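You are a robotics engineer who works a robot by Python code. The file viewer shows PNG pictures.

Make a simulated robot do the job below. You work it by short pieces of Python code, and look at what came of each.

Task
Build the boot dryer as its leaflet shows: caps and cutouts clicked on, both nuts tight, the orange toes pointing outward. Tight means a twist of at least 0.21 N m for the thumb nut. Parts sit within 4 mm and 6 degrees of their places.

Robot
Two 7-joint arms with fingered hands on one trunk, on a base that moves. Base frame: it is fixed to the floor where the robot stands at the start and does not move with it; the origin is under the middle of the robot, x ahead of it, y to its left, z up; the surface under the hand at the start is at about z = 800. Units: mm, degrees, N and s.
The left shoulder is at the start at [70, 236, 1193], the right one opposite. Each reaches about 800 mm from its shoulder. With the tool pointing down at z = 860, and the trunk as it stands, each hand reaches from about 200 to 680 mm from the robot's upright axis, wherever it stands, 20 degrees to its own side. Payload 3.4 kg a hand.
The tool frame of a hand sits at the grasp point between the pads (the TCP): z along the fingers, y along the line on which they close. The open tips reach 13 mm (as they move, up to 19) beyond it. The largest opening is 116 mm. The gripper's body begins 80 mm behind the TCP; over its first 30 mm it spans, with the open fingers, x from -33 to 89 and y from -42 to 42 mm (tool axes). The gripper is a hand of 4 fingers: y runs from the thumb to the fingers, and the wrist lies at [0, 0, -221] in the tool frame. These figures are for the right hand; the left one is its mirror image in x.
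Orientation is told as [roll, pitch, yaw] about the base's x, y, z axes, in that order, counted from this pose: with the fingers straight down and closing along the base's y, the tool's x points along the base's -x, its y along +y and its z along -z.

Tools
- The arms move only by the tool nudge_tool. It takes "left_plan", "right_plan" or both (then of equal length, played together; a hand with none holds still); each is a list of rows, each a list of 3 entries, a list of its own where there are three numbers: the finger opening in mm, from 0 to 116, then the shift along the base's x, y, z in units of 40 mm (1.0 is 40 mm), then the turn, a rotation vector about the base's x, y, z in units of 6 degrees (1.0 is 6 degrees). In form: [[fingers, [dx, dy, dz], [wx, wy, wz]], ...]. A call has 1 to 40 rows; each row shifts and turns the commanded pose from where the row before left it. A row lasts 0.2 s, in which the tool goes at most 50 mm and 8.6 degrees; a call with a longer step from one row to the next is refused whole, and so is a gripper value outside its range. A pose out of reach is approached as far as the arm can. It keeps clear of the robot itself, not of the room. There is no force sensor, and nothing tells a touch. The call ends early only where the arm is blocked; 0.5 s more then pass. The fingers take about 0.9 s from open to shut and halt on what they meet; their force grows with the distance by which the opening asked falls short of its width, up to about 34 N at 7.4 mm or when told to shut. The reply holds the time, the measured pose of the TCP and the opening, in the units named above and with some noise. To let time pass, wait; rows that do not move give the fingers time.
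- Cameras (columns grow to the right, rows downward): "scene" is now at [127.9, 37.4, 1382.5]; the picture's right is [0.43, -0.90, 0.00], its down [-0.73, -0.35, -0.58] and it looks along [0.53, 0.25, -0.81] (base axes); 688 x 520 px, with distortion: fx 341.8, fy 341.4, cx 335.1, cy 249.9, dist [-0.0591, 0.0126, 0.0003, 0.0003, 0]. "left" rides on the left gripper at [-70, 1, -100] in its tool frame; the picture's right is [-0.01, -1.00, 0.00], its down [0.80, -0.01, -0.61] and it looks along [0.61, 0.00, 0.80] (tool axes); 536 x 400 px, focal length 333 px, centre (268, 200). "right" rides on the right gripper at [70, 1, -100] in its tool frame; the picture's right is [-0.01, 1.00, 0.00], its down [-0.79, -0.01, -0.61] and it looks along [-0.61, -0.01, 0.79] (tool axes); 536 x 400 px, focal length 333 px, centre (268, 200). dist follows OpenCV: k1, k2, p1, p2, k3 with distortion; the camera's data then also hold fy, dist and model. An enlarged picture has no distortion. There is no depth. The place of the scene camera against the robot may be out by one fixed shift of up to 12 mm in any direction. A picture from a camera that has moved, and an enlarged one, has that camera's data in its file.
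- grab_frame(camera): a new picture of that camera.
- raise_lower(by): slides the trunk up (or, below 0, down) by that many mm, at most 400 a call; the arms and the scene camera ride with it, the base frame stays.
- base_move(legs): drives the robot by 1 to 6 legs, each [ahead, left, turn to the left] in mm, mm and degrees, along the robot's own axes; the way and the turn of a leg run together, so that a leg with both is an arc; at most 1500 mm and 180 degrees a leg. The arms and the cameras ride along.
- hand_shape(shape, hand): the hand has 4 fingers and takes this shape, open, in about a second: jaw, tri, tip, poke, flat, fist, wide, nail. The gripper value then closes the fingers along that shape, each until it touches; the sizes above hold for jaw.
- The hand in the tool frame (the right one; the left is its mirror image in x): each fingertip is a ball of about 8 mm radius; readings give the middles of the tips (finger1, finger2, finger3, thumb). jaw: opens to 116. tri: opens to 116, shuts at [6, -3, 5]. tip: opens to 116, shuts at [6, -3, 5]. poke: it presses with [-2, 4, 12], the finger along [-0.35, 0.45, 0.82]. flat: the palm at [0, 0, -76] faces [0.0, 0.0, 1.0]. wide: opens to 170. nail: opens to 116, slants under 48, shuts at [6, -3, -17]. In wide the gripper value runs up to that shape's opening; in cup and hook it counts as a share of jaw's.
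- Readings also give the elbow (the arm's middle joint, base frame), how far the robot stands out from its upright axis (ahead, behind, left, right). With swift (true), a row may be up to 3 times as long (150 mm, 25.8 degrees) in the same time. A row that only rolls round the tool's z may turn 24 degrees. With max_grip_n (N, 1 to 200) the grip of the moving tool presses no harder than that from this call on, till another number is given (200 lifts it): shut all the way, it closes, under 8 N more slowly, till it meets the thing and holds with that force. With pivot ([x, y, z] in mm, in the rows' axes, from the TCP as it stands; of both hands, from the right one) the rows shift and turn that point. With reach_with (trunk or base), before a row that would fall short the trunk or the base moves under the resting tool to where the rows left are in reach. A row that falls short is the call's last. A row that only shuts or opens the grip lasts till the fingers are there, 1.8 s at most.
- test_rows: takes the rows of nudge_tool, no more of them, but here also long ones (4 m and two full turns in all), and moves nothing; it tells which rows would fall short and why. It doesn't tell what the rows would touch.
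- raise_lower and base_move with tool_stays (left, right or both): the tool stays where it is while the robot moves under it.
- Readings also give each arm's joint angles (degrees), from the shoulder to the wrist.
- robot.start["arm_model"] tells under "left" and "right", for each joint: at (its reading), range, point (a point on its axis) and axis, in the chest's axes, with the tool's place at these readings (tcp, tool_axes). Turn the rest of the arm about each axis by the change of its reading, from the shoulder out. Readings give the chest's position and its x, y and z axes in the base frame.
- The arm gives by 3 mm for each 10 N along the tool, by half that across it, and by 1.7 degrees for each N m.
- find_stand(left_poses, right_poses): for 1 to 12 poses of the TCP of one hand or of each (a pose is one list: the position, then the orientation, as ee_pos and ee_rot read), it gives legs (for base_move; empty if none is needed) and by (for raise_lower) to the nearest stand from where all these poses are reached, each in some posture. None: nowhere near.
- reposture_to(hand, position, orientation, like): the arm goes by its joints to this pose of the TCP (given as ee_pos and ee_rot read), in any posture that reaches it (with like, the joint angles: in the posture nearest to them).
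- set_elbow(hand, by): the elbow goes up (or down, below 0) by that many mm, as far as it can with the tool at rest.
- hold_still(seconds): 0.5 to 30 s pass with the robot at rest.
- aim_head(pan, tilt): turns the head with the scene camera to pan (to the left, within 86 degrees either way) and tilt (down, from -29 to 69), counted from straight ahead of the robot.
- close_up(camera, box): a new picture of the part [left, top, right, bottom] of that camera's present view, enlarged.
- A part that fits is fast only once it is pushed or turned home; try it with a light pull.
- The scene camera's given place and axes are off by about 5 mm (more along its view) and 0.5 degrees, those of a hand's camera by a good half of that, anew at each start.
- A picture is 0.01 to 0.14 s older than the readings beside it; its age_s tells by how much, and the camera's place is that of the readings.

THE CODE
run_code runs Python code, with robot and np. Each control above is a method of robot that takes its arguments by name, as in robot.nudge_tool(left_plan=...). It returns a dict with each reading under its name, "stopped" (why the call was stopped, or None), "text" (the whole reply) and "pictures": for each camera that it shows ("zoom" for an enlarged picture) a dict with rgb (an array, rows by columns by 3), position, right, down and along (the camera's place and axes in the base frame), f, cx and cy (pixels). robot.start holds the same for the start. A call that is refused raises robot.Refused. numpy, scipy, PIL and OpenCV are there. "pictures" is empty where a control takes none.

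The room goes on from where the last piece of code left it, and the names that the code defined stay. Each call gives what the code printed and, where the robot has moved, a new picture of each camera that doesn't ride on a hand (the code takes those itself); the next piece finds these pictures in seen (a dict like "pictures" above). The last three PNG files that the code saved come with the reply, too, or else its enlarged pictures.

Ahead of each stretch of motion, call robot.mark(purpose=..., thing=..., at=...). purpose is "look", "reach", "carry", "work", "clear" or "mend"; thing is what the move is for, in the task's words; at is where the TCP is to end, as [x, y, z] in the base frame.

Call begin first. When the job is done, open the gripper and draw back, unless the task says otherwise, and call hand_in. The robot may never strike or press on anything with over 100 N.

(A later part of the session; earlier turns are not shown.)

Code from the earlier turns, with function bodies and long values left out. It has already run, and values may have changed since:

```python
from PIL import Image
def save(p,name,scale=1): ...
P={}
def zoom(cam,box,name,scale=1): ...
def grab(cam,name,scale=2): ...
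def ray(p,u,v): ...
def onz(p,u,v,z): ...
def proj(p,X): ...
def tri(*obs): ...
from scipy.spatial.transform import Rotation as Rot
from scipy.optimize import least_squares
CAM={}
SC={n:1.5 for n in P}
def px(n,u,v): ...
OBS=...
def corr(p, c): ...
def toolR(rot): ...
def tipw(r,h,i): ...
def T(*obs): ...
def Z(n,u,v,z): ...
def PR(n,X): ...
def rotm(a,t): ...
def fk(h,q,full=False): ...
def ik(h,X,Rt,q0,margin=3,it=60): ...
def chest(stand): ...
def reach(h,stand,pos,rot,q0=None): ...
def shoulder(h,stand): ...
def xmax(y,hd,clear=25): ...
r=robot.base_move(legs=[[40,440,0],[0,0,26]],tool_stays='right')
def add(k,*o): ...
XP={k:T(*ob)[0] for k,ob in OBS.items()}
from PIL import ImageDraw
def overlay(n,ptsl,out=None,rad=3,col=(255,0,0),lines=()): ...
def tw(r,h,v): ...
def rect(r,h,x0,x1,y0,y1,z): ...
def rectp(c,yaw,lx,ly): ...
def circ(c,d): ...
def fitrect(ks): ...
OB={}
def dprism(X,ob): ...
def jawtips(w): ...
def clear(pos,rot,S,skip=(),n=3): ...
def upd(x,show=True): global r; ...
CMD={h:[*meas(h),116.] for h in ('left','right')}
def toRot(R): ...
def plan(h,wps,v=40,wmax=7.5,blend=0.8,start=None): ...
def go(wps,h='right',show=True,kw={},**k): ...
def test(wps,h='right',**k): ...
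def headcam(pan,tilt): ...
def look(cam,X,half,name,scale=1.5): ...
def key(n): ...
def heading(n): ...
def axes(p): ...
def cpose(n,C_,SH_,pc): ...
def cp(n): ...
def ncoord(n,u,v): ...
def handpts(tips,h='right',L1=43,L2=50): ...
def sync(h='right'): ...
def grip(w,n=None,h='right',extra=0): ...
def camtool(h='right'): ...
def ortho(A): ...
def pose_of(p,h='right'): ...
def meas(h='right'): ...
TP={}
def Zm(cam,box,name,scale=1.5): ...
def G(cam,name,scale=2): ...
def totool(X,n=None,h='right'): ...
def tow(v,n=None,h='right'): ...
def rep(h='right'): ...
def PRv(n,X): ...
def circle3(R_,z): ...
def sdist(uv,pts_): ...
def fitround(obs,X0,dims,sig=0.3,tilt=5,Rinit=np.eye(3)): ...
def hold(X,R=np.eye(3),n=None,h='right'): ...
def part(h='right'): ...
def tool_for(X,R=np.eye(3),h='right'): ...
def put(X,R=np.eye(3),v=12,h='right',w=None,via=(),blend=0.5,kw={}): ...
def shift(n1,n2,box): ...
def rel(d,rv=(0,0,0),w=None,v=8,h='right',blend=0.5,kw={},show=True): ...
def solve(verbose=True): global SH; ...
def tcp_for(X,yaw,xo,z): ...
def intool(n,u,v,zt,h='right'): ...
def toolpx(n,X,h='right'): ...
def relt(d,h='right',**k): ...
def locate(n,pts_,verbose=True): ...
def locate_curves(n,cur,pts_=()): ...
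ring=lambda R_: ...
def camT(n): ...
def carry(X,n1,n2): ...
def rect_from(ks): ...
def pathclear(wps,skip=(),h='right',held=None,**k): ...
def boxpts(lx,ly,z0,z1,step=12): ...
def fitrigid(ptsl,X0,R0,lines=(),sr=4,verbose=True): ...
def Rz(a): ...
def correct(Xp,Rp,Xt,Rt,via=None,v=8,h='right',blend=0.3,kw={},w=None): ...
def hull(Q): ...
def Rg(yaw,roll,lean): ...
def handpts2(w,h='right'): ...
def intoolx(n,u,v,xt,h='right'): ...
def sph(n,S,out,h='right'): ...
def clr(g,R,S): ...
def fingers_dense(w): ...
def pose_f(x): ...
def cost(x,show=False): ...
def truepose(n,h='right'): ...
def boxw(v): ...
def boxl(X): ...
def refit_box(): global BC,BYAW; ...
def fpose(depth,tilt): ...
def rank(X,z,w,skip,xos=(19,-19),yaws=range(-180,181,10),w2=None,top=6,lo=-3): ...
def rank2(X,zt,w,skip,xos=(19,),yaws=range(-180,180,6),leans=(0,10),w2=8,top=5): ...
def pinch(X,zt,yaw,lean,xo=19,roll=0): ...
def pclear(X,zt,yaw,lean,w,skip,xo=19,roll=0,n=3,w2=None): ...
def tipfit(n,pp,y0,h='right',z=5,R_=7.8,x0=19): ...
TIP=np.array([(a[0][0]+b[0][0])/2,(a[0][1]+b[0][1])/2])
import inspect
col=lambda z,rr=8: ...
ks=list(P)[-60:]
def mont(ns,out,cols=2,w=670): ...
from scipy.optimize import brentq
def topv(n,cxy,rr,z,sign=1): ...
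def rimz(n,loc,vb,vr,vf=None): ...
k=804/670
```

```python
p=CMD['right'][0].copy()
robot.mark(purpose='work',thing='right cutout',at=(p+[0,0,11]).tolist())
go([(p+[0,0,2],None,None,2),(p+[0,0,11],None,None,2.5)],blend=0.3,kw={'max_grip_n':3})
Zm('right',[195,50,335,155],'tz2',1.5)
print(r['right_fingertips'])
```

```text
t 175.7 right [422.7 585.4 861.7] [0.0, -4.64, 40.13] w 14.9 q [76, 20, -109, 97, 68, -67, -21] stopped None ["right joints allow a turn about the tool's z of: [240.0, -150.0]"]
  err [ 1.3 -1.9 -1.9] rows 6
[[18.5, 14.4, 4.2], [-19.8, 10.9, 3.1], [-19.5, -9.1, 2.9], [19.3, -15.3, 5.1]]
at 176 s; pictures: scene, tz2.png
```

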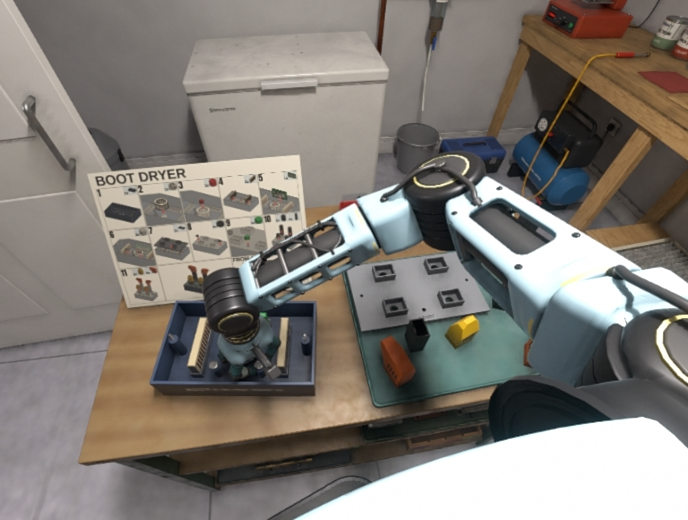

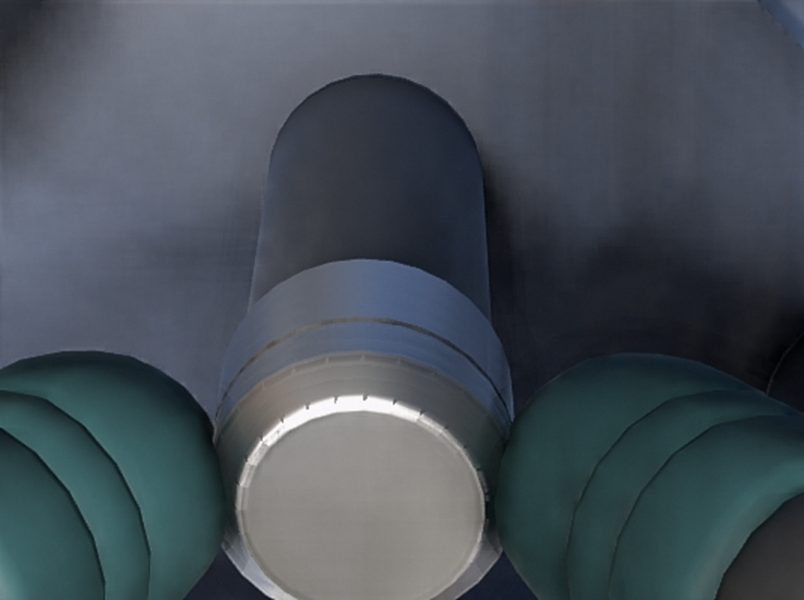

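```python
rimz('tz2',(-45,-42),73,259)
print({k:np.round(v,1).tolist() for k,v in XP.items() if not (abs(boxl(v)[0])<100 and abs(boxl(v)[1])<160)})
print(list(OB))
look('scene',[592,243,825],190,'s_lid')
print(list(P)[:60])
```

```text
tz2 slide 0.17 rim z 845.75 top z None
{'lidFR': [529.3, 88.1, 823.0], 'holeR': [610.5, 118.8, 823.3], 'holeS': [535.4, 235.4, 823.9], 'sFR_FL': [536.0, 194.0, 846.0], 'sFR_FR': [542.9, 148.0, 845.4], 'sFR_BR': [576.6, 153.1, 845.1], 'sFR_BL': [570.0, 199.1, 845.2], 'sBR_FL': [627.9, 207.2, 844.9], 'sBR_FR': [634.5, 161.0, 845.0], 'sBR_BR': [667.5, 165.8, 845.3], 'sBR_BL': [660.0, 211.4, 845.3], 'h2BL': [498.3, 128.9, 856.2], 'h2BR': [504.4, 116.8, 856.2], 'fBL': [510.3, 71.4, 855.6], 'fBR': [522.9, -17.0, 856.3], 't1a': [505.0, -41.9, 953.9], 't1b': [492.9, -66.4, 953.6], 't1c': [457.1, -48.4, 955.4], 't1d': [469.1, -24.2, 954.6], 't1d0': [469.4, -23.8, 806.4], 't1c0': [457.1, -48.5, 807.0], 't2BL': [710.1, -1.0, 953.3], 't2BR': [715.1, -40.9, 951.3], 't2FR': [683.1, -40.8, 955.9], 't2FL': [682.2, -2.1, 954.9], 'tabBR': [954.9, -97.0, 801.6], 'cut1': [694.0, 63.8, 818.4], 'green': [694.4, 23.1, 817.9], 'red': [641.2, 72.3, 817.3], 'fan': [631.1, 19.3, 832.6], 'nut1': [655.5, -41.9, 821.2], 'sh1BL': [569.8, 63.7, 874.1], 'sh1BR': [556.2, 26.7, 874.3], 'h1FL': [389.8, 260.5, 856.1], 'h1BL': [403.7, 262.9, 856.2], 'h1FR': [406.9, 162.3, 856.9], 'sh2FL': [445.5, 277.8, 875.1], 'sh2FR': [449.7, 251.1, 875.5], 'holeL': [575.7, 368.4, 823.8], 'lidFL': [489.2, 375.6, 822.4], 'lidBL': [656.4, 399.2, 823.3], 'lidBR': [696.1, 112.0, 824.0], 'sFL_FL': [517.6, 320.2, 846.3], 'sFL_FR': [525.4, 274.4, 844.3], 'sFL_BR': [559.6, 279.3, 844.2], 'sFL_BL': [553.7, 325.4, 843.0], 'sBL_FL': [612.3, 334.7, 843.9], 'sBL_FR': [616.6, 287.5, 845.3], 'sBL_BR': [651.4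, 293.1, 843.0], 'sBL_BL': [644.6, 338.9, 843.2], 'cut2': [599.3, 74.1, 818.5], 'h1BR': [420.5, 164.6, 856.9], 'h2FL': [408.9, 83.0, 857.5], 'h2FR': [415.9, 70.5, 856.2], 'sh2BL': [485.1, 283.9, 874.2], 'sh2BR': [489.0, 256.9, 875.1], 'sh2FL0': [445.3, 278.4, 808.2], 'sh2FR0': [449.2, 251.1, 808.2], 'sh1FL': [543.5, 73.0, 874.3], 'sh1FR': [530.5, 35.9, 874.5], 'y2FL0': [449.3, 183.0, 806.8], 'y2FR0': [470.6, 141.0, 805.9], 'y2topFL': [466.1, 176.9, 882.7], 'y2topFR': [475.1, 158.3, 883.2], 'o1FL0': [375.5, 316.3, 808.0], 'o1FR0': [391.5, 285.5, 806.4], 'o1toeL': [446.4, 344.2, 867.3], 'o1toeR': [456.4, 323.9, 868.2], 'o1heelL': [380.8, 314.5, 865.5], 'o1heelR': [392.9, 291.3, 864.3], 'fFL': [499.8, 70.1, 856.0], 'fFL0': [500.3, 70.1, 807.2], 'sh1FL0': [543.5, 73.0, 806.7], 'sh1BL0': [569.9, 63.8, 805.8], 't2FL0': [679.7, -0.5, 808.9], 't2BL0': [706.5, 1.5, 810.0]}
['fan', 'green', 'nut1', 'nut2', 't1', 't2', 'sh1', 'sh2', 'y1', 'y1t', 'y2', 'y2t', 'o1', 'o2', 'lid', 'sFR', 'sBR', 'sFL', 'sBL', 'floor', 'wallF', 'wallB', 'wallL', 'wallR', 'postL', 'studL', 'slotL', 'cpostL', 'postR', 'studR', 'slotR', 'cpostR', 'slotF', 'postS', 'pinS', 'leaflet', 'redon', 'heatL', 'heatR', 'filtin', 'rimB', 'rimR', 'cutLon']
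['z1', 'z2', 'z3', 'l0', 'r0', 's0', 's_small', 'r_small', 's_box', 's_lid', 's_left', 's_right', 'r_a', 'r_b', 'l_a', 'l_b', 's_rh', 's_lh', 's_under', 's_leftroom', 's1', 'lf1', 'lf2', 'lf3', 'lf4', 's2_box', 's2_boxin', 's2_tray', 's2_tray2', 'r1', 's2_lh', 's3_rh', 'r2', 'r2z', 's3_box', 's3_small', 's3_mid', 'r3z', 's4', 'r4z', 'r5z', 'r6z', 's6', 'r6', 'r6a', 'r7z', 's7', 'r8z', 's8', 'r8a', 'r9z', 's9', 's10', 'r10', 'r11', 's11', 'r11z', 's11z', 'r12z', 's12z']
at 176 s; pictures: s_lid.png
```

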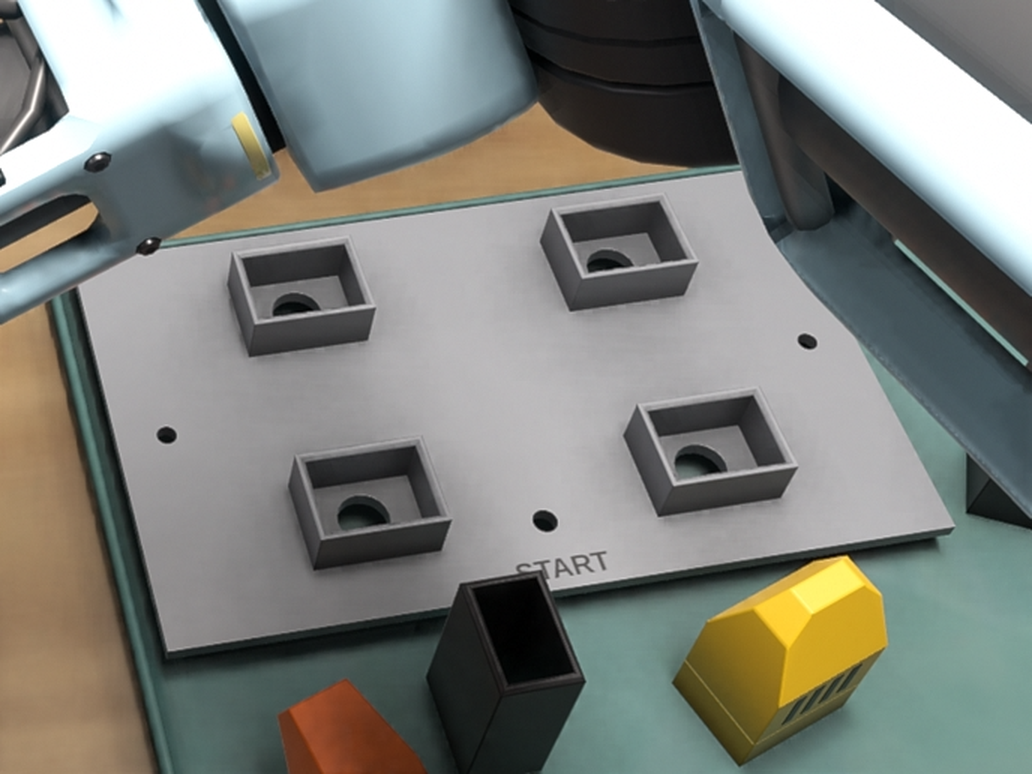

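```python
Zm('scene',[100,215,215,301],'lfA',1.2)
Zm('scene',[190,205,305,291],'lfB',1.2)
mont(['lf1','lf2','lf3','lf4'],'m1',2,700)
```

```text
at 176 s; pictures: lfA.png, lfB.png, m1.png
```

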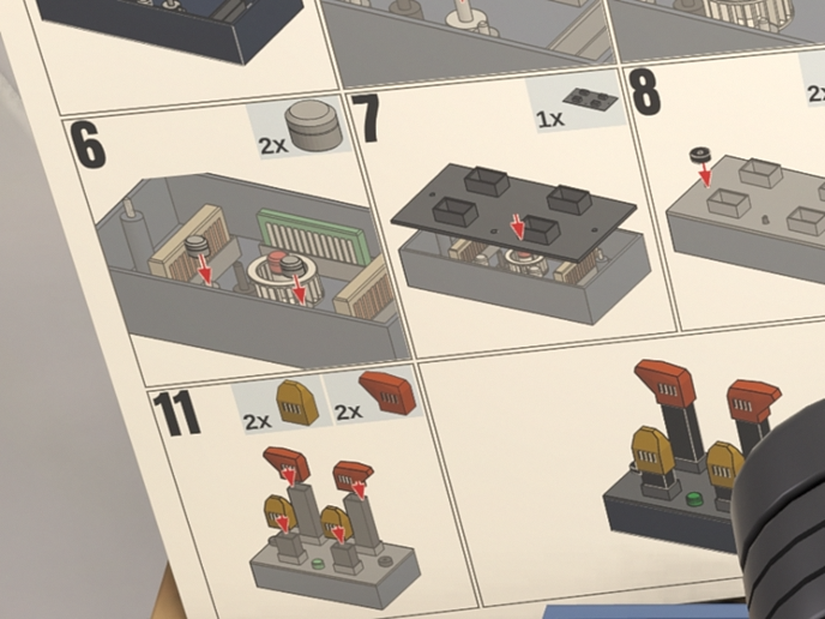

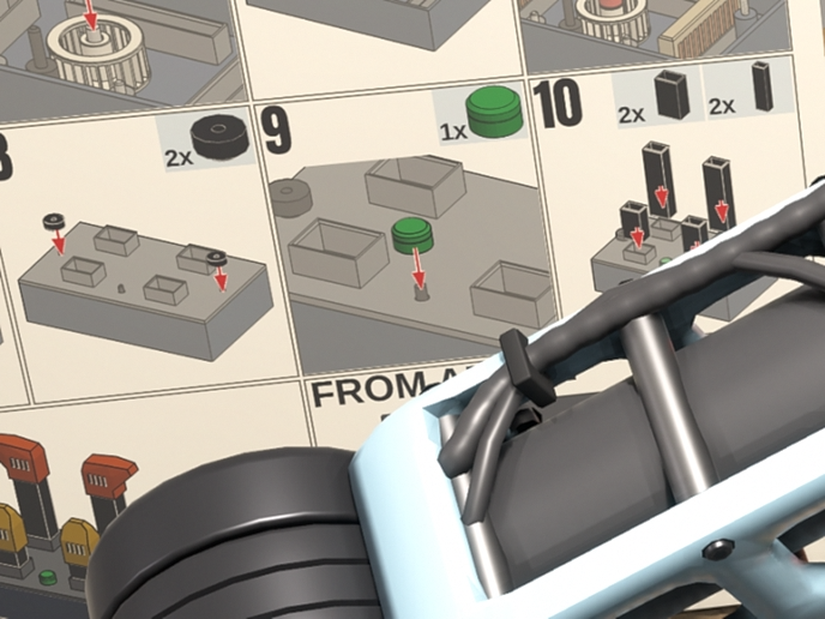

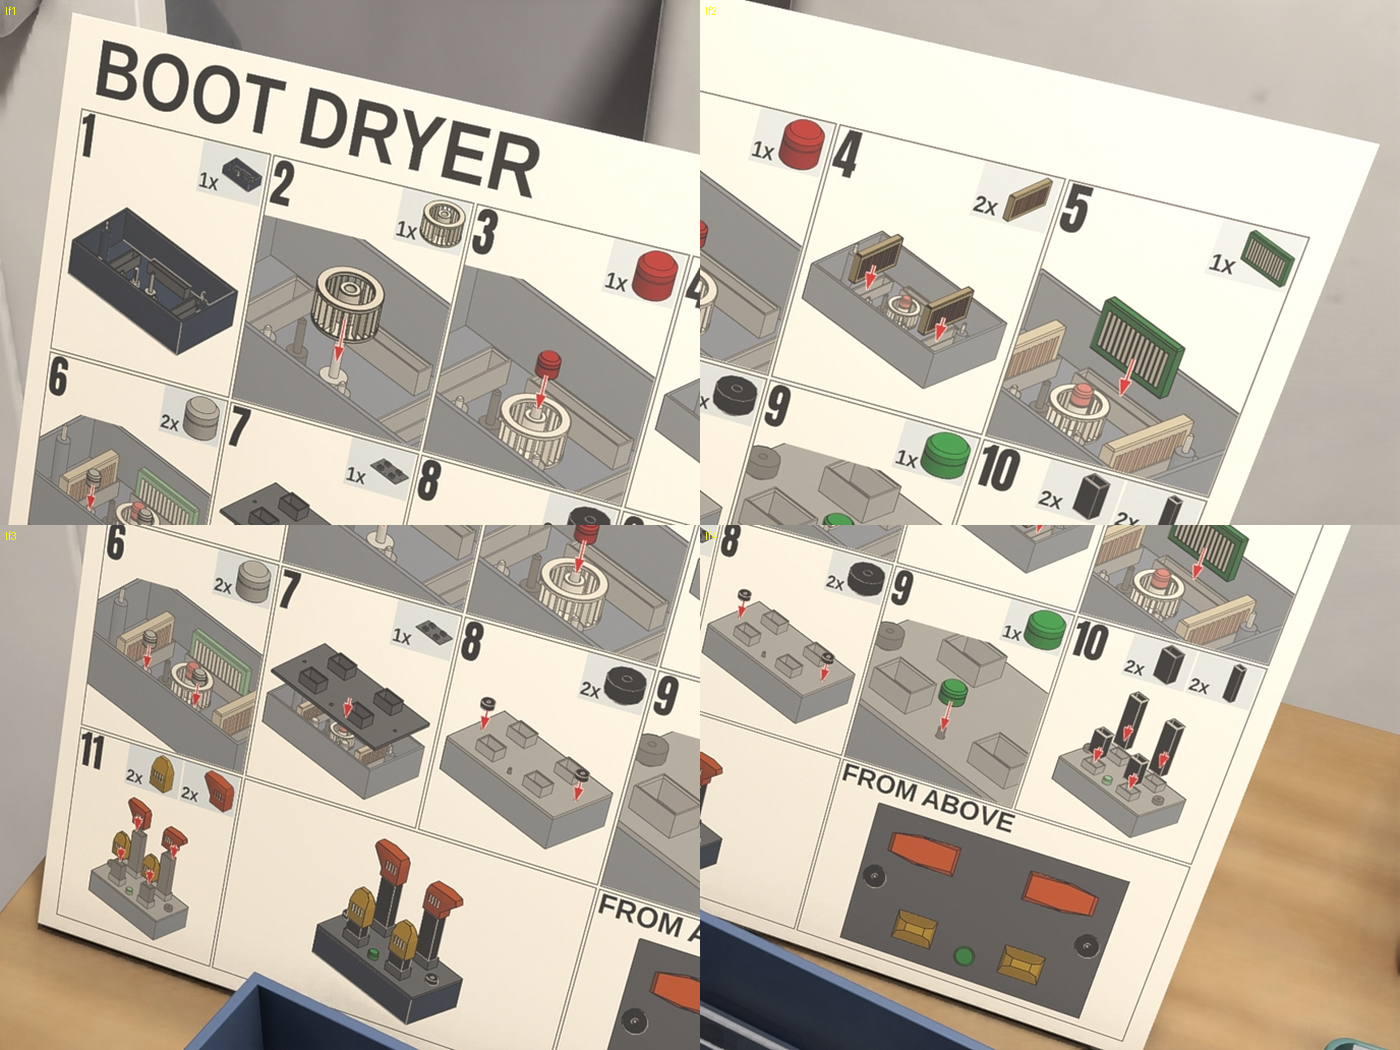

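```python
OB.pop('fan',None)
OB['cutRon']=(boxw([-45,-42,0])[:2]+circle3(9,0)[::max(1,len(circle3(9,0))//12),:2][:12],845,859)
LID={'lidFR':(-85,-145,0),'lidFL':(-85,145,0),'lidBL':(85,145,0),'lidBR':(85,-145,0),'holeR':(0,-126,0),'holeL':(0,126,0),'holeS':(-58,0,0)}
A=np.array(list(LID.values()),float);B=np.array([XP[k] for k in LID])
Rr,_=Rot.align_vectors(B-B.mean(0),A-A.mean(0));LR=Rr.as_matrix();LC=B.mean(0)-LR@A.mean(0)
print(LC,Rr.as_euler('xyz',degrees=True))
for k in XP:
    if k in LID or k[:4] in ('sFR_','sBR_','sFL_','sBL_'): print(k,np.round(LR.T@(XP[k]-LC),1).tolist(),len(OBS.get(k,[])))
p,R,_=CMD['right']
for yaw in (-82.15,97.85):
    g=np.array([646.7,186.1,840])
    wp=[(p+[0,0,22],None,22,12),(p+[0,0,80],None,None,30),([560,400,960],[0,0,(40+yaw)/2],50),(g+[0,0,70],[0,0,yaw],56),(g,None,None,15),(g+[0,0,90],None,None),(boxw([46,-63.5,930]),[0,0,yaw-9.3],None),(boxw([46,-63.5,890]),None,None)]
    test(wp,v=45);print(pathclear(wp[:5],skip=('cutRon',),v=45))
```

```text
[592.9 243.6 823.4] [-0.1 -0.2  8. ]
lidFR [-84.5, -145.3, -0.2] 7
holeR [0.2, -126.1, -0.2] 10
holeS [-58.0, -0.2, 0.7] 4
sFR_FL [-63.1, -41.3, 22.8] 5
sFR_FR [-62.6, -87.8, 22.1] 5
sFR_BR [-28.5, -87.4, 21.7] 5
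sFR_BL [-28.8, -41.0, 21.8] 5
sBR_FL [29.7, -41.0, 21.3] 4
sBR_FR [29.9, -87.6, 21.3] 4
sBR_BR [63.2, -87.4, 21.5] 5
sBR_BL [62.1, -41.2, 21.6] 4
holeL [0.3, 126.0, 0.5] 2
lidFL [-84.4, 145.0, -0.5] 2
lidBL [84.5, 145.2, -0.3] 2
lidBR [84.0, -144.6, 0.1] 5
sFL_FL [-63.8, 86.2, 23.3] 3
sFL_FR [-62.5, 39.8, 21.2] 3
sFL_BR [-27.9, 39.9, 21.0] 3
sFL_BL [-27.4, 86.4, 19.8] 3
sBL_FL [32.0, 87.5, 20.4] 2
sBL_FR [29.7, 40.2, 21.8] 2
sBL_BR [64.9, 40.9, 19.4] 2
sBL_BL [64.5, 87.2, 19.6] 2
40 every row is in reach
right fingertips at the last pose, as now bent (base frame): [[516.0, 567.0, 886.0], [511.0, 530.0, 887.0], [491.0, 530.0, 886.0], [485.0, 568.0, 885.0]]
(3.2, 'lid', 27)
34 every row is in reach
right fingertips at the last pose, as now bent (base frame): [[485.0, 530.0, 885.0], [490.0, 568.0, 886.0], [510.0, 568.0, 886.0], [516.0, 530.0, 884.0]]
(3.2, 'lid', 22)
at 176 s; pictures: scene
```

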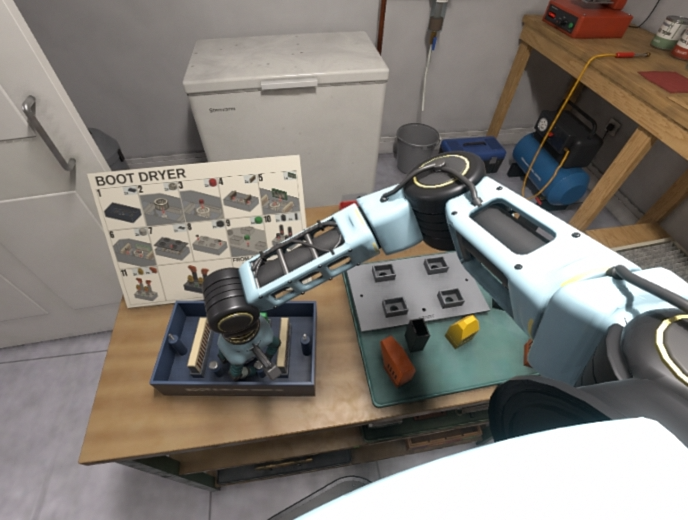

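```python
p,R,_=CMD['right']
g=LC+Rz(8.0)@[46.2,-64.3,0];g[2]=840
robot.mark(purpose='clear',thing='right cutout',at=(p+[0,0,70]).tolist())
wp=[(p+[0,0,20],None,22,12),(p+[5,-8,75],None,None,30),([560,380,955],[0,0,72],45),(g+[0,0,75],[0,0,98],54),(g+[0,0,32],None,None,20)]
print(pathclear(wp,skip=('cutRon',),v=45))
rows,end,Y=plan('right',wp,v=45)
robot.mark(purpose='reach',thing='lid',at=g.tolist())
go(wp,v=45,kw={'max_grip_n':200})
print([l for l in r['text'].split('\n') if 'allow' in l])
G('right','L1')
look('scene',boxw([0,0,850]),175,'sL1')
look('right',g+[0,0,-3],45,'L1z')
```

```text
(5.0, 'cpostR', 0)
t 180.8 right [649.4 185.8 869.6] [0.02, 0.31, 98.02] w 53.6 q [80, 71, -111, 78, 93, -59, -156] stopped None ["right joints allow a turn about the tool's z of: [320.0, -10.0]"]
  err [ 1.9 -0.6 -2.4] rows 20
["right joints allow a turn about the tool's z of: [320.0, -10.0]"]
at 181 s; pictures: scene, L1.png, sL1.png, L1z.png
```

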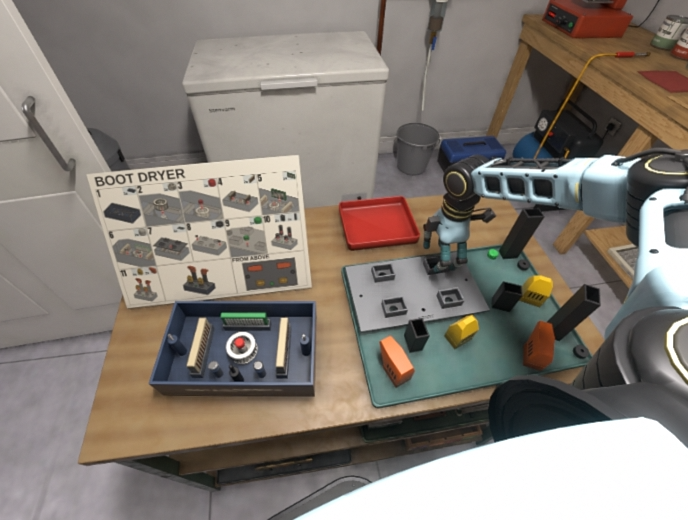

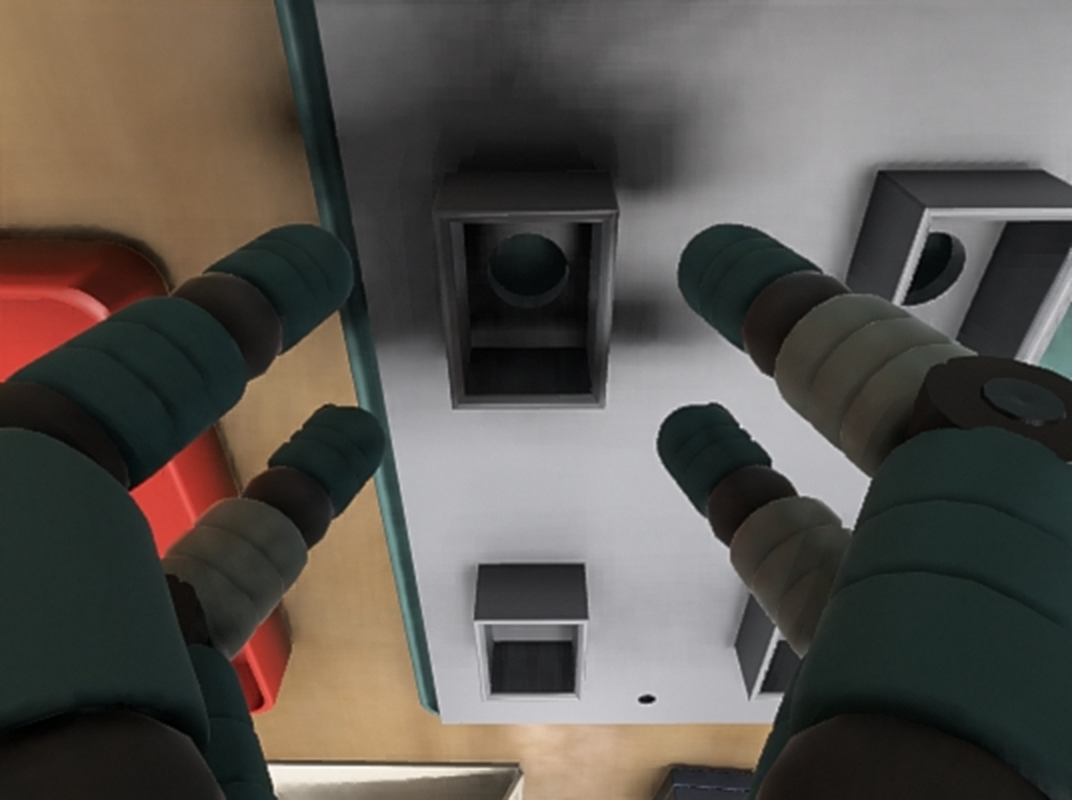

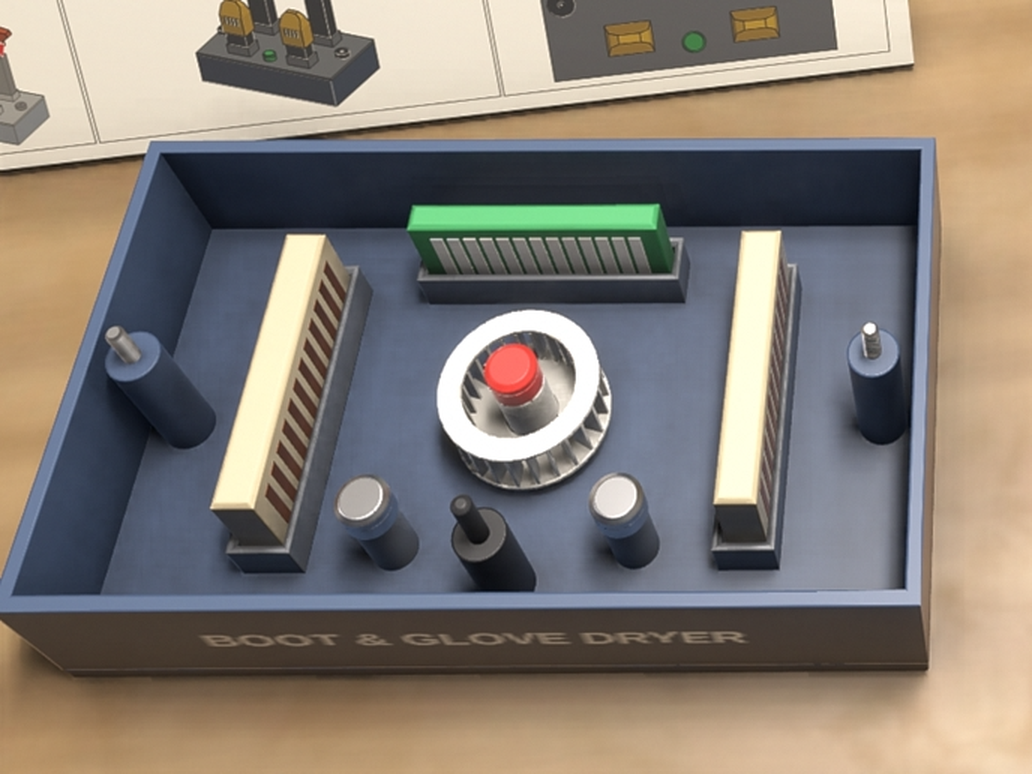

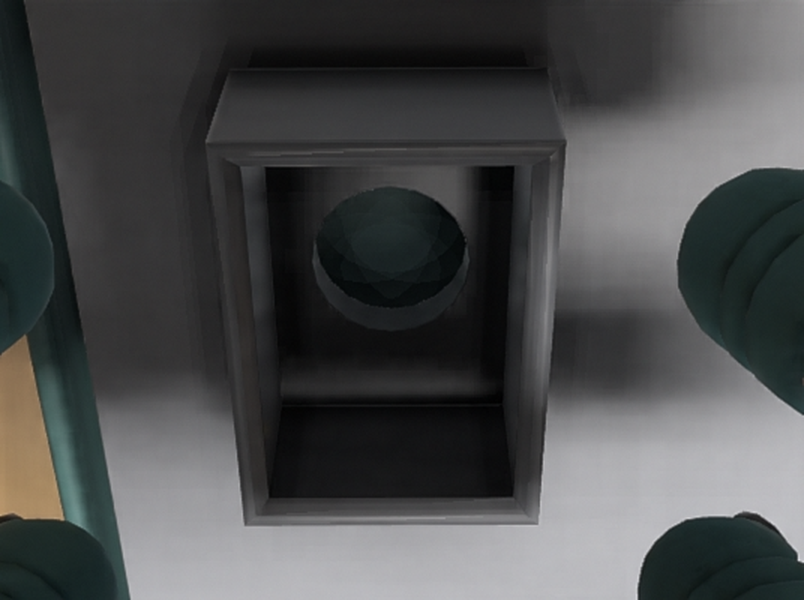

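```python
Zm('right',[200,270,400,400],'L1y',1.5)
Zm('right',[400,60,536,190],'L1x',1.5)
look('scene',LC,180,'sL1l')
```

```text
at 181 s; pictures: L1y.png, L1x.png, sL1l.png
```

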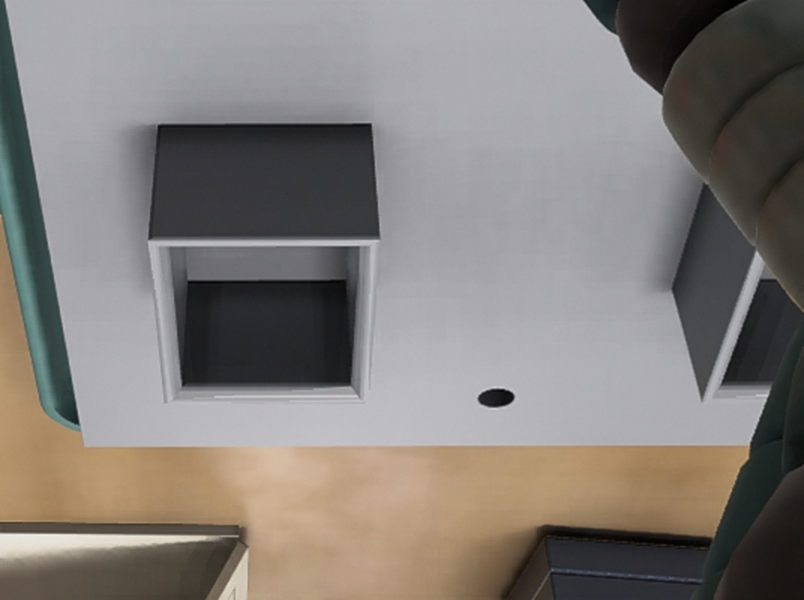

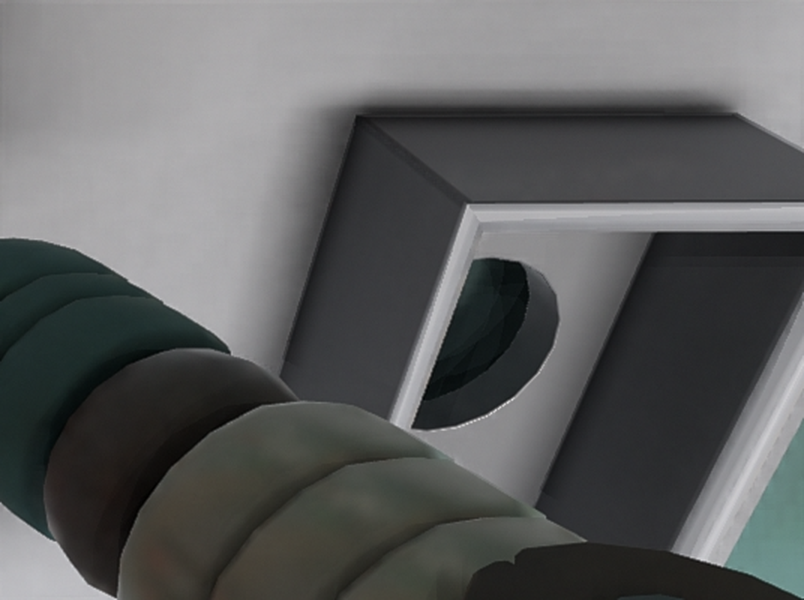

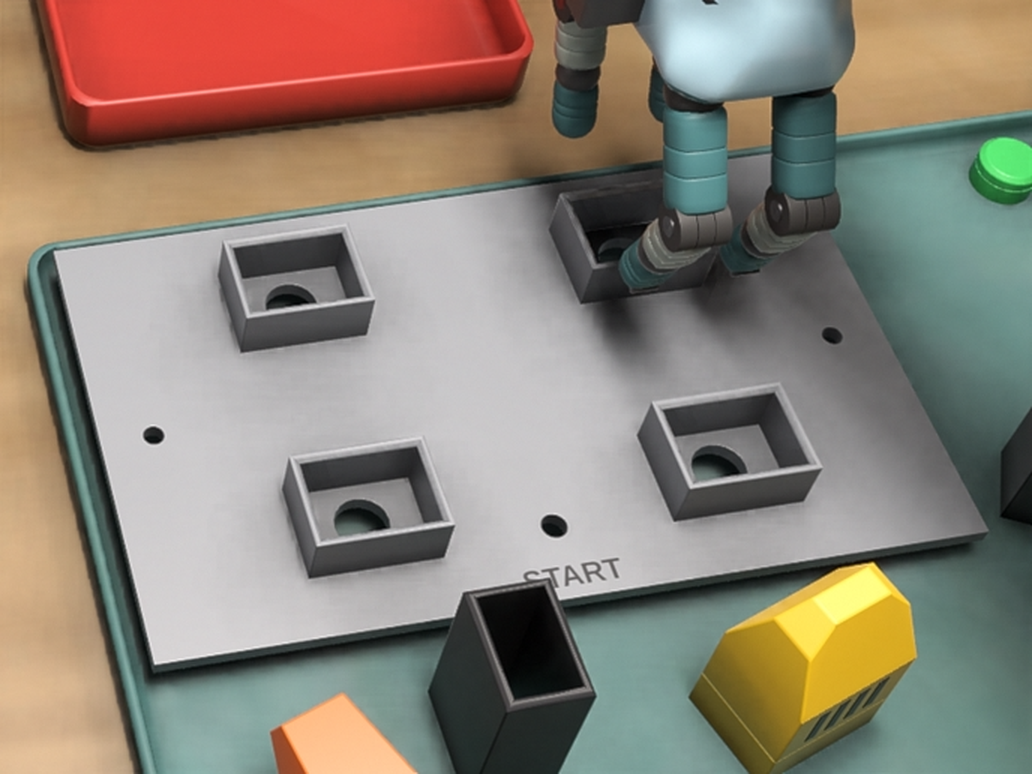

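```python
LD=dict(cx=46.,cy=64.,a=16.8,b=23.25,h=22.,X=85.,Y=145.)
def lidpt(k,D=LD):
    if k=='holeR': return np.array([0,-126,0.])
    if k=='holeL': return np.array([0,126,0.])
    if k=='holeS': return np.array([-58,0,0.])
    sg={'F':-1,'B':1,'L':1,'R':-1}
    if k.startswith('lid'): return np.array([sg[k[3]]*D['X'],sg[k[4]]*D['Y'],0.])
    return np.array([sg[k[1]]*D['cx']+sg[k[4]]*D['a'],sg[k[2]]*D['cy']+sg[k[5]]*D['b'],0. if k.endswith('0') else D['h']])
obsH=[('L1z','sBR_BR',206,143),('L1z','sBR_FR',566,141),('L1z','sBR_FL',539,524),('L1z','sBR_BL',245,525),('L1z','sBR_BR0',230,69),('L1z','sBR_FR0',550,68),
('L1y','sBL_BR',149,239),('L1y','sBL_FR',380,238),('L1y','sBL_FL',365,402),('L1y','sBL_BL',165,403),('L1y','sBL_BR0',158,125),('L1y','sBL_FR0',372,124),('L1y','holeL',496,398),('L1y','lidBL',84,446),('L1y','sFL_BL',703,402),('L1y','sFL_BL0',673,290),
('L1x','sFR_BR',466,203),('L1x','sFR_BR0',357,115),('L1x','sFR_FR0',737,113)]
obsS=[('sL1l','holeL',154,435),('sL1l','holeR',832,335),('sL1l','holeS',554,525),('sL1l','lidBL',53,251),('sL1l','lidFL',154,666),('sL1l','lidFR',987,532),('sL1l','sFR_FL',686,488),('sL1l','sFR_FR',822,466),('sL1l','sFR_BR',779,383),('sL1l','sFR_BL',651,402),('sL1l','sFL_FL',315,546),('sL1l','sFL_FR',455,524),('sL1l','sFL_BL',289,457),('sL1l','sFL_BR',423,436),('sL1l','sBL_FL',245,315),('sL1l','sBL_FR',375,298),('sL1l','sBL_BL',223,241),('sL1l','sBL_BR',348,225),('sL1l','sFL_FL0',310,577),('sL1l','sFR_FL0',675,521),('sL1l','sBL_FL0',242,352)]
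def res(x):
    D=dict(zip(LD,x[12:]));o=[]
    for ob,y in ((obsH,x[:6]),(obsS,x[6:12])):
        R=Rot.from_rotvec(np.radians(y[3:])).as_matrix()@Rz(8)
        o+=[(PR(n,y[:3]+R@lidpt(k,D))-[u,v])/1.2 for n,k,u,v in ob]
    return np.concatenate(o)
s=least_squares(res,np.concatenate([LC,[0,0,0],LC,[0,0,0],list(LD.values())]),loss='soft_l1');x=s.x
print(np.round(x[:12],2).tolist(),dict(zip(LD,np.round(x[12:],2).tolist())));print(np.round(s.fun,0).astype(int).tolist())
LD.update(dict(zip(LD,x[12:])))
Xh=x[:3];Rh=Rot.from_rotvec(np.radians(x[3:6])).as_matrix()@Rz(8)
pt,Rt=truepose('L1z');print(pt,Rt.T@(Xh+Rh@[LD['cx'],-LD['cy'],LD['h']]-pt),Rot.from_matrix(Rt.T@Rh).as_matrix())
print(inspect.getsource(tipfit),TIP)
```

```text
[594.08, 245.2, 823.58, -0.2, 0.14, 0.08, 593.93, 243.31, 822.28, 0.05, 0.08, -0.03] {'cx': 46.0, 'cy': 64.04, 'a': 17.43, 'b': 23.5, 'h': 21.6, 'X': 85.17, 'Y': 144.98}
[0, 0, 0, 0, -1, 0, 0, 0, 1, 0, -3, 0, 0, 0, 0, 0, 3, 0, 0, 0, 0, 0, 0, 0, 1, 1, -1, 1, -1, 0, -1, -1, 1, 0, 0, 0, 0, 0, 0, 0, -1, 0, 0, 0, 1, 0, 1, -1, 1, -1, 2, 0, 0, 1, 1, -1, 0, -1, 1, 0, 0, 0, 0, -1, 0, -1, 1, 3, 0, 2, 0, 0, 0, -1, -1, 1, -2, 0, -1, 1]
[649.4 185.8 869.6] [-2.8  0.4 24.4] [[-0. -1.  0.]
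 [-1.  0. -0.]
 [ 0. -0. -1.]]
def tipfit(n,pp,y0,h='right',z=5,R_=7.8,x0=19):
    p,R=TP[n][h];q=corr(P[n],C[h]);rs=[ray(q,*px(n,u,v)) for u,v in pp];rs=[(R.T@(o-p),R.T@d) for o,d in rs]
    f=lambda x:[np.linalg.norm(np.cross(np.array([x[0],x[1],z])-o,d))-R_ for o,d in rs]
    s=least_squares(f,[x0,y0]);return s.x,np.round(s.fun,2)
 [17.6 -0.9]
at 181 s; pictures: none, as the robot has not moved
```

```python
R=CMD['right'][1];d=R@np.array([-1.4,1.3,30.4])
p=CMD['right'][0].copy()
go([(p+d*[1,1,0.4],None,None,12),(p+d,None,48,10)],blend=0.4)
G('right','L2')
grip(20,200)
G('right','L3')
pt,Rt=truepose('L3')
overlay('L3',[Xh+Rh@lidpt(k) for k in ['sBR_BR','sBR_FR','sBR_FL','sBR_BL','holeL','lidBL','sFR_BR']],out='L3')
```

```text
t 182.3 right [646.6 187.6 840.7] [0.05, 0.31, 98.07] w 47.6 q [76, 68, -112, 74, 94, -55, -156] stopped None ["right joints allow a turn about the tool's z of: [330.0, -10.0]"]
  err [ 0.5 -0.  -0.9] rows 5
t 183.4 right [647.3 186.4 840.7] [0.21, 0.22, 97.97] w 31.9 q [76, 68, -112, 74, 94, -55, -157] stopped None ["right joints allow a turn about the tool's z of: [330.0, -10.0]"]
  tips [[18.5, 22.5, 4.4], [-19.2, 21.8, 4.4], [-18.4, -21.6, 2.8], [17.9, -22.0, 2.8]]
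at 183 s; pictures: scene, L2.png, L3.png
```

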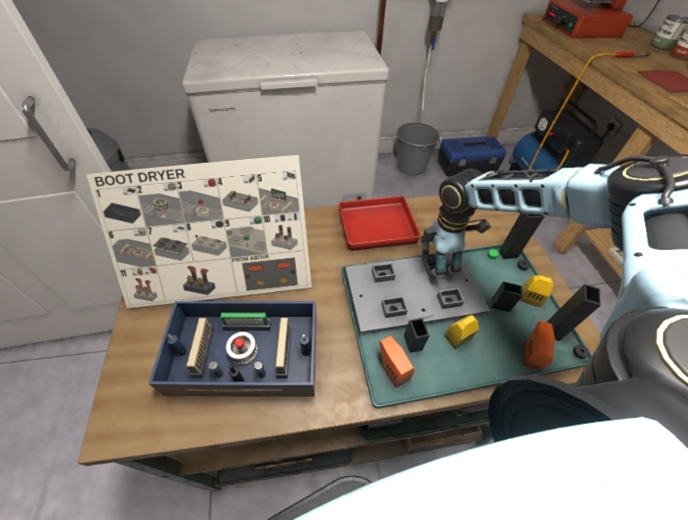

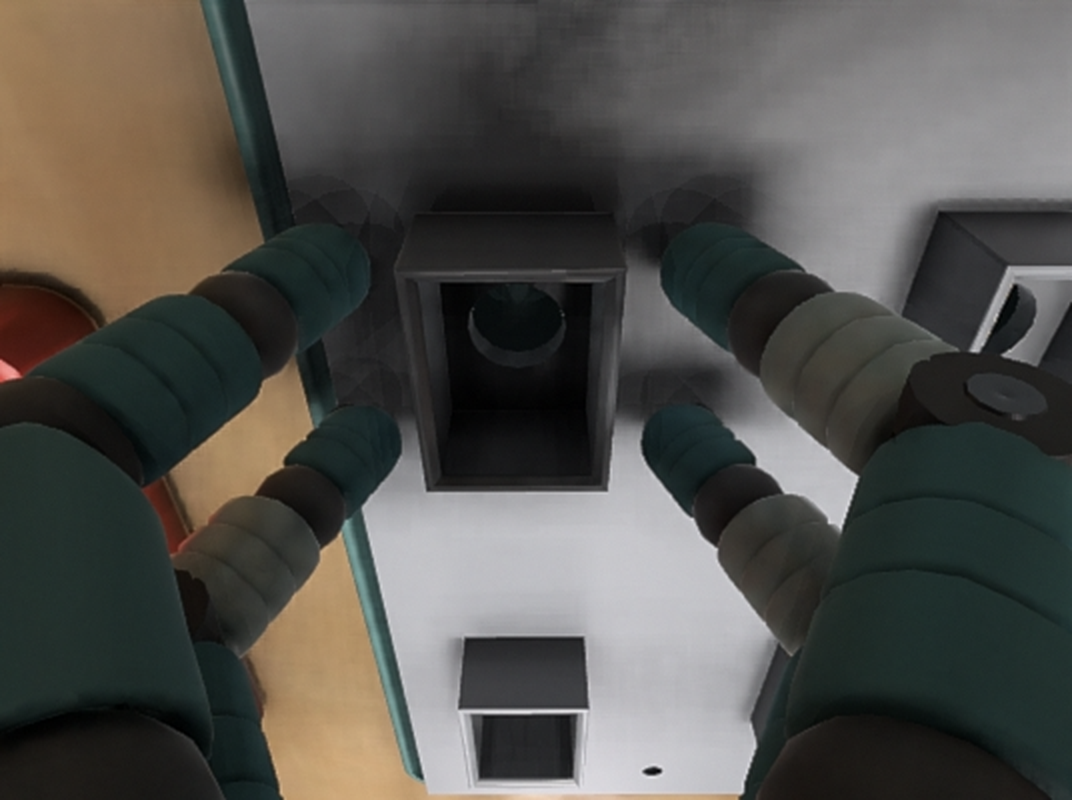

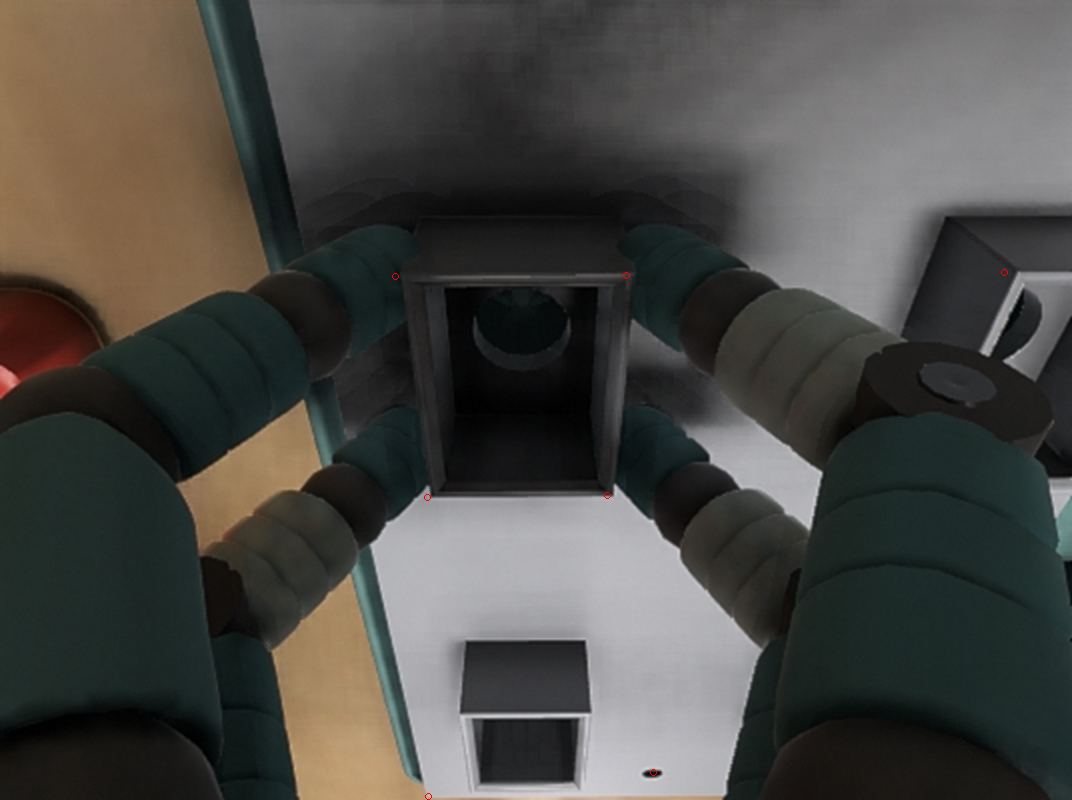

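```python
pe=boxw([46,-64,892])
robot.mark(purpose='carry',thing='lid',at=pe.tolist())
p=CMD['right'][0].copy()
go([(p+[0,0,10],None,None,5),(p+[0,0,45],None,None,12)],blend=0.5)
print(r['right_fingertips'])
G('right','L4')
look('scene',LC+[0,0,40],190,'sL4')
```

```text
t 185.2 right [648.9 187.1 885.4] [-0.18, 0.61, 98.09] w 32.2 q [81, 72, -109, 81, 91, -62, -154] stopped None ["right joints allow a turn about the tool's z of: [320.0, -10.0]"]
  err [ 2.9 -0.5 -1.2] rows 7
[[19.7, 23.2, 4.3], [-19.2, 21.8, 4.4], [-18.4, -21.6, 2.8], [17.9, -22.0, 2.8]]
at 185 s; pictures: scene, L4.png, sL4.png
```

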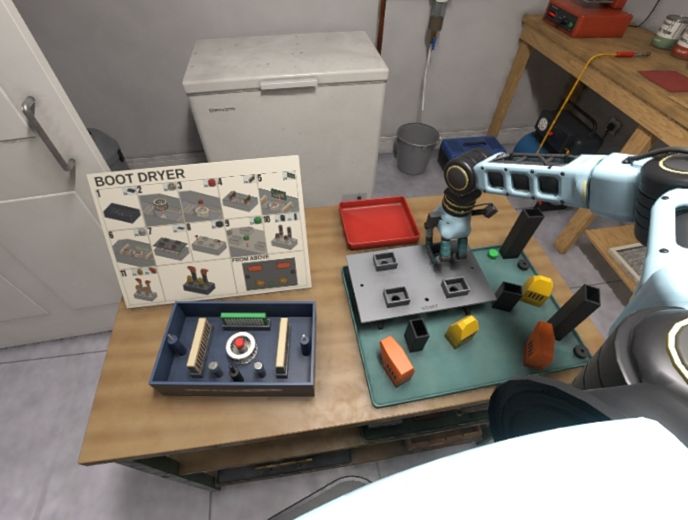

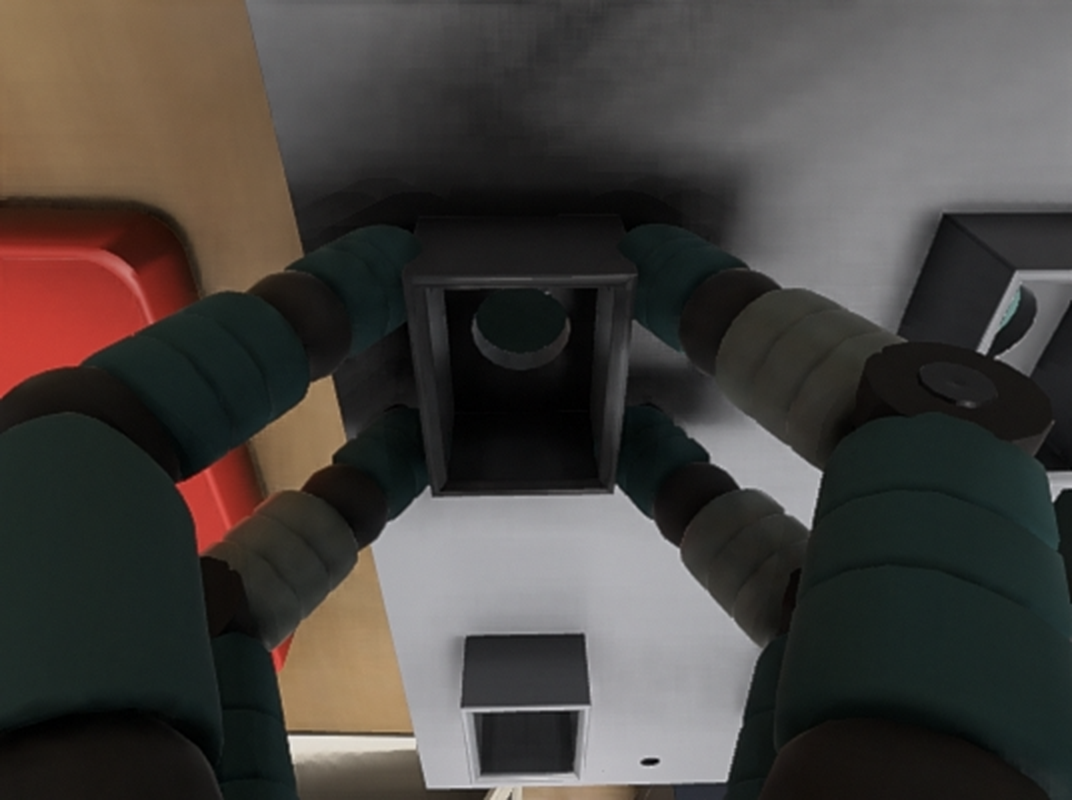

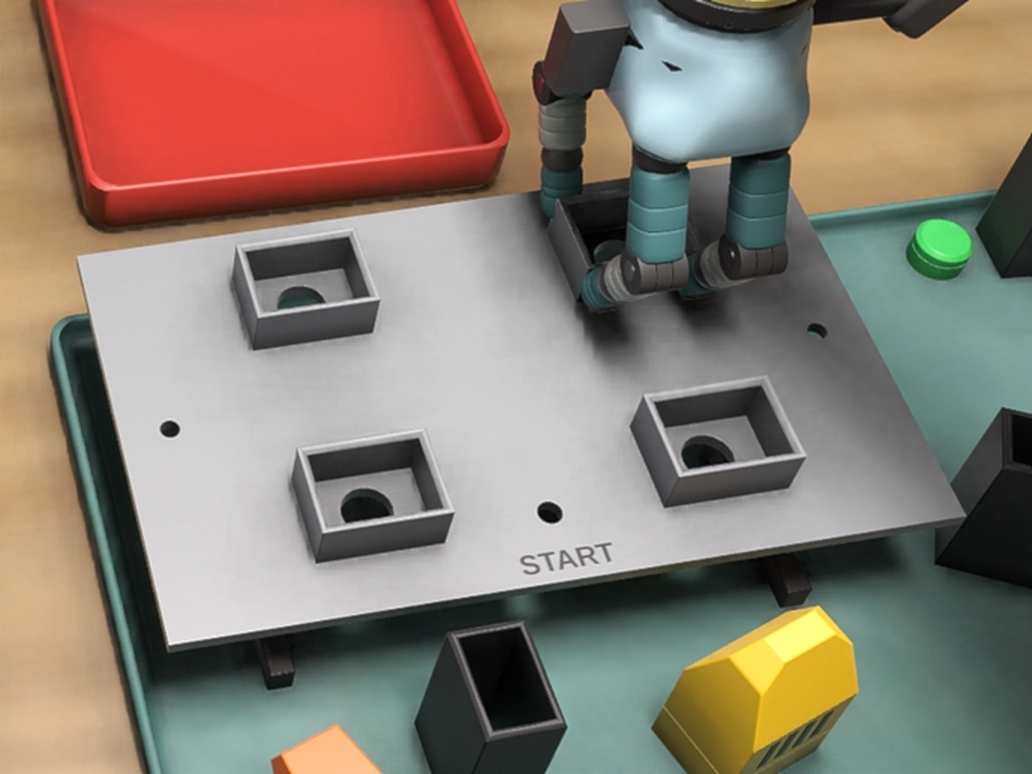

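```python
Zm('right',[180,90,350,260],'L4z',1.5)
Zm('right',[200,300,370,400],'L4y',1.5)
Zm('right',[430,90,536,190],'L4x',1.5)
```

```text
at 185 s; pictures: L4z.png, L4y.png, L4x.png
```

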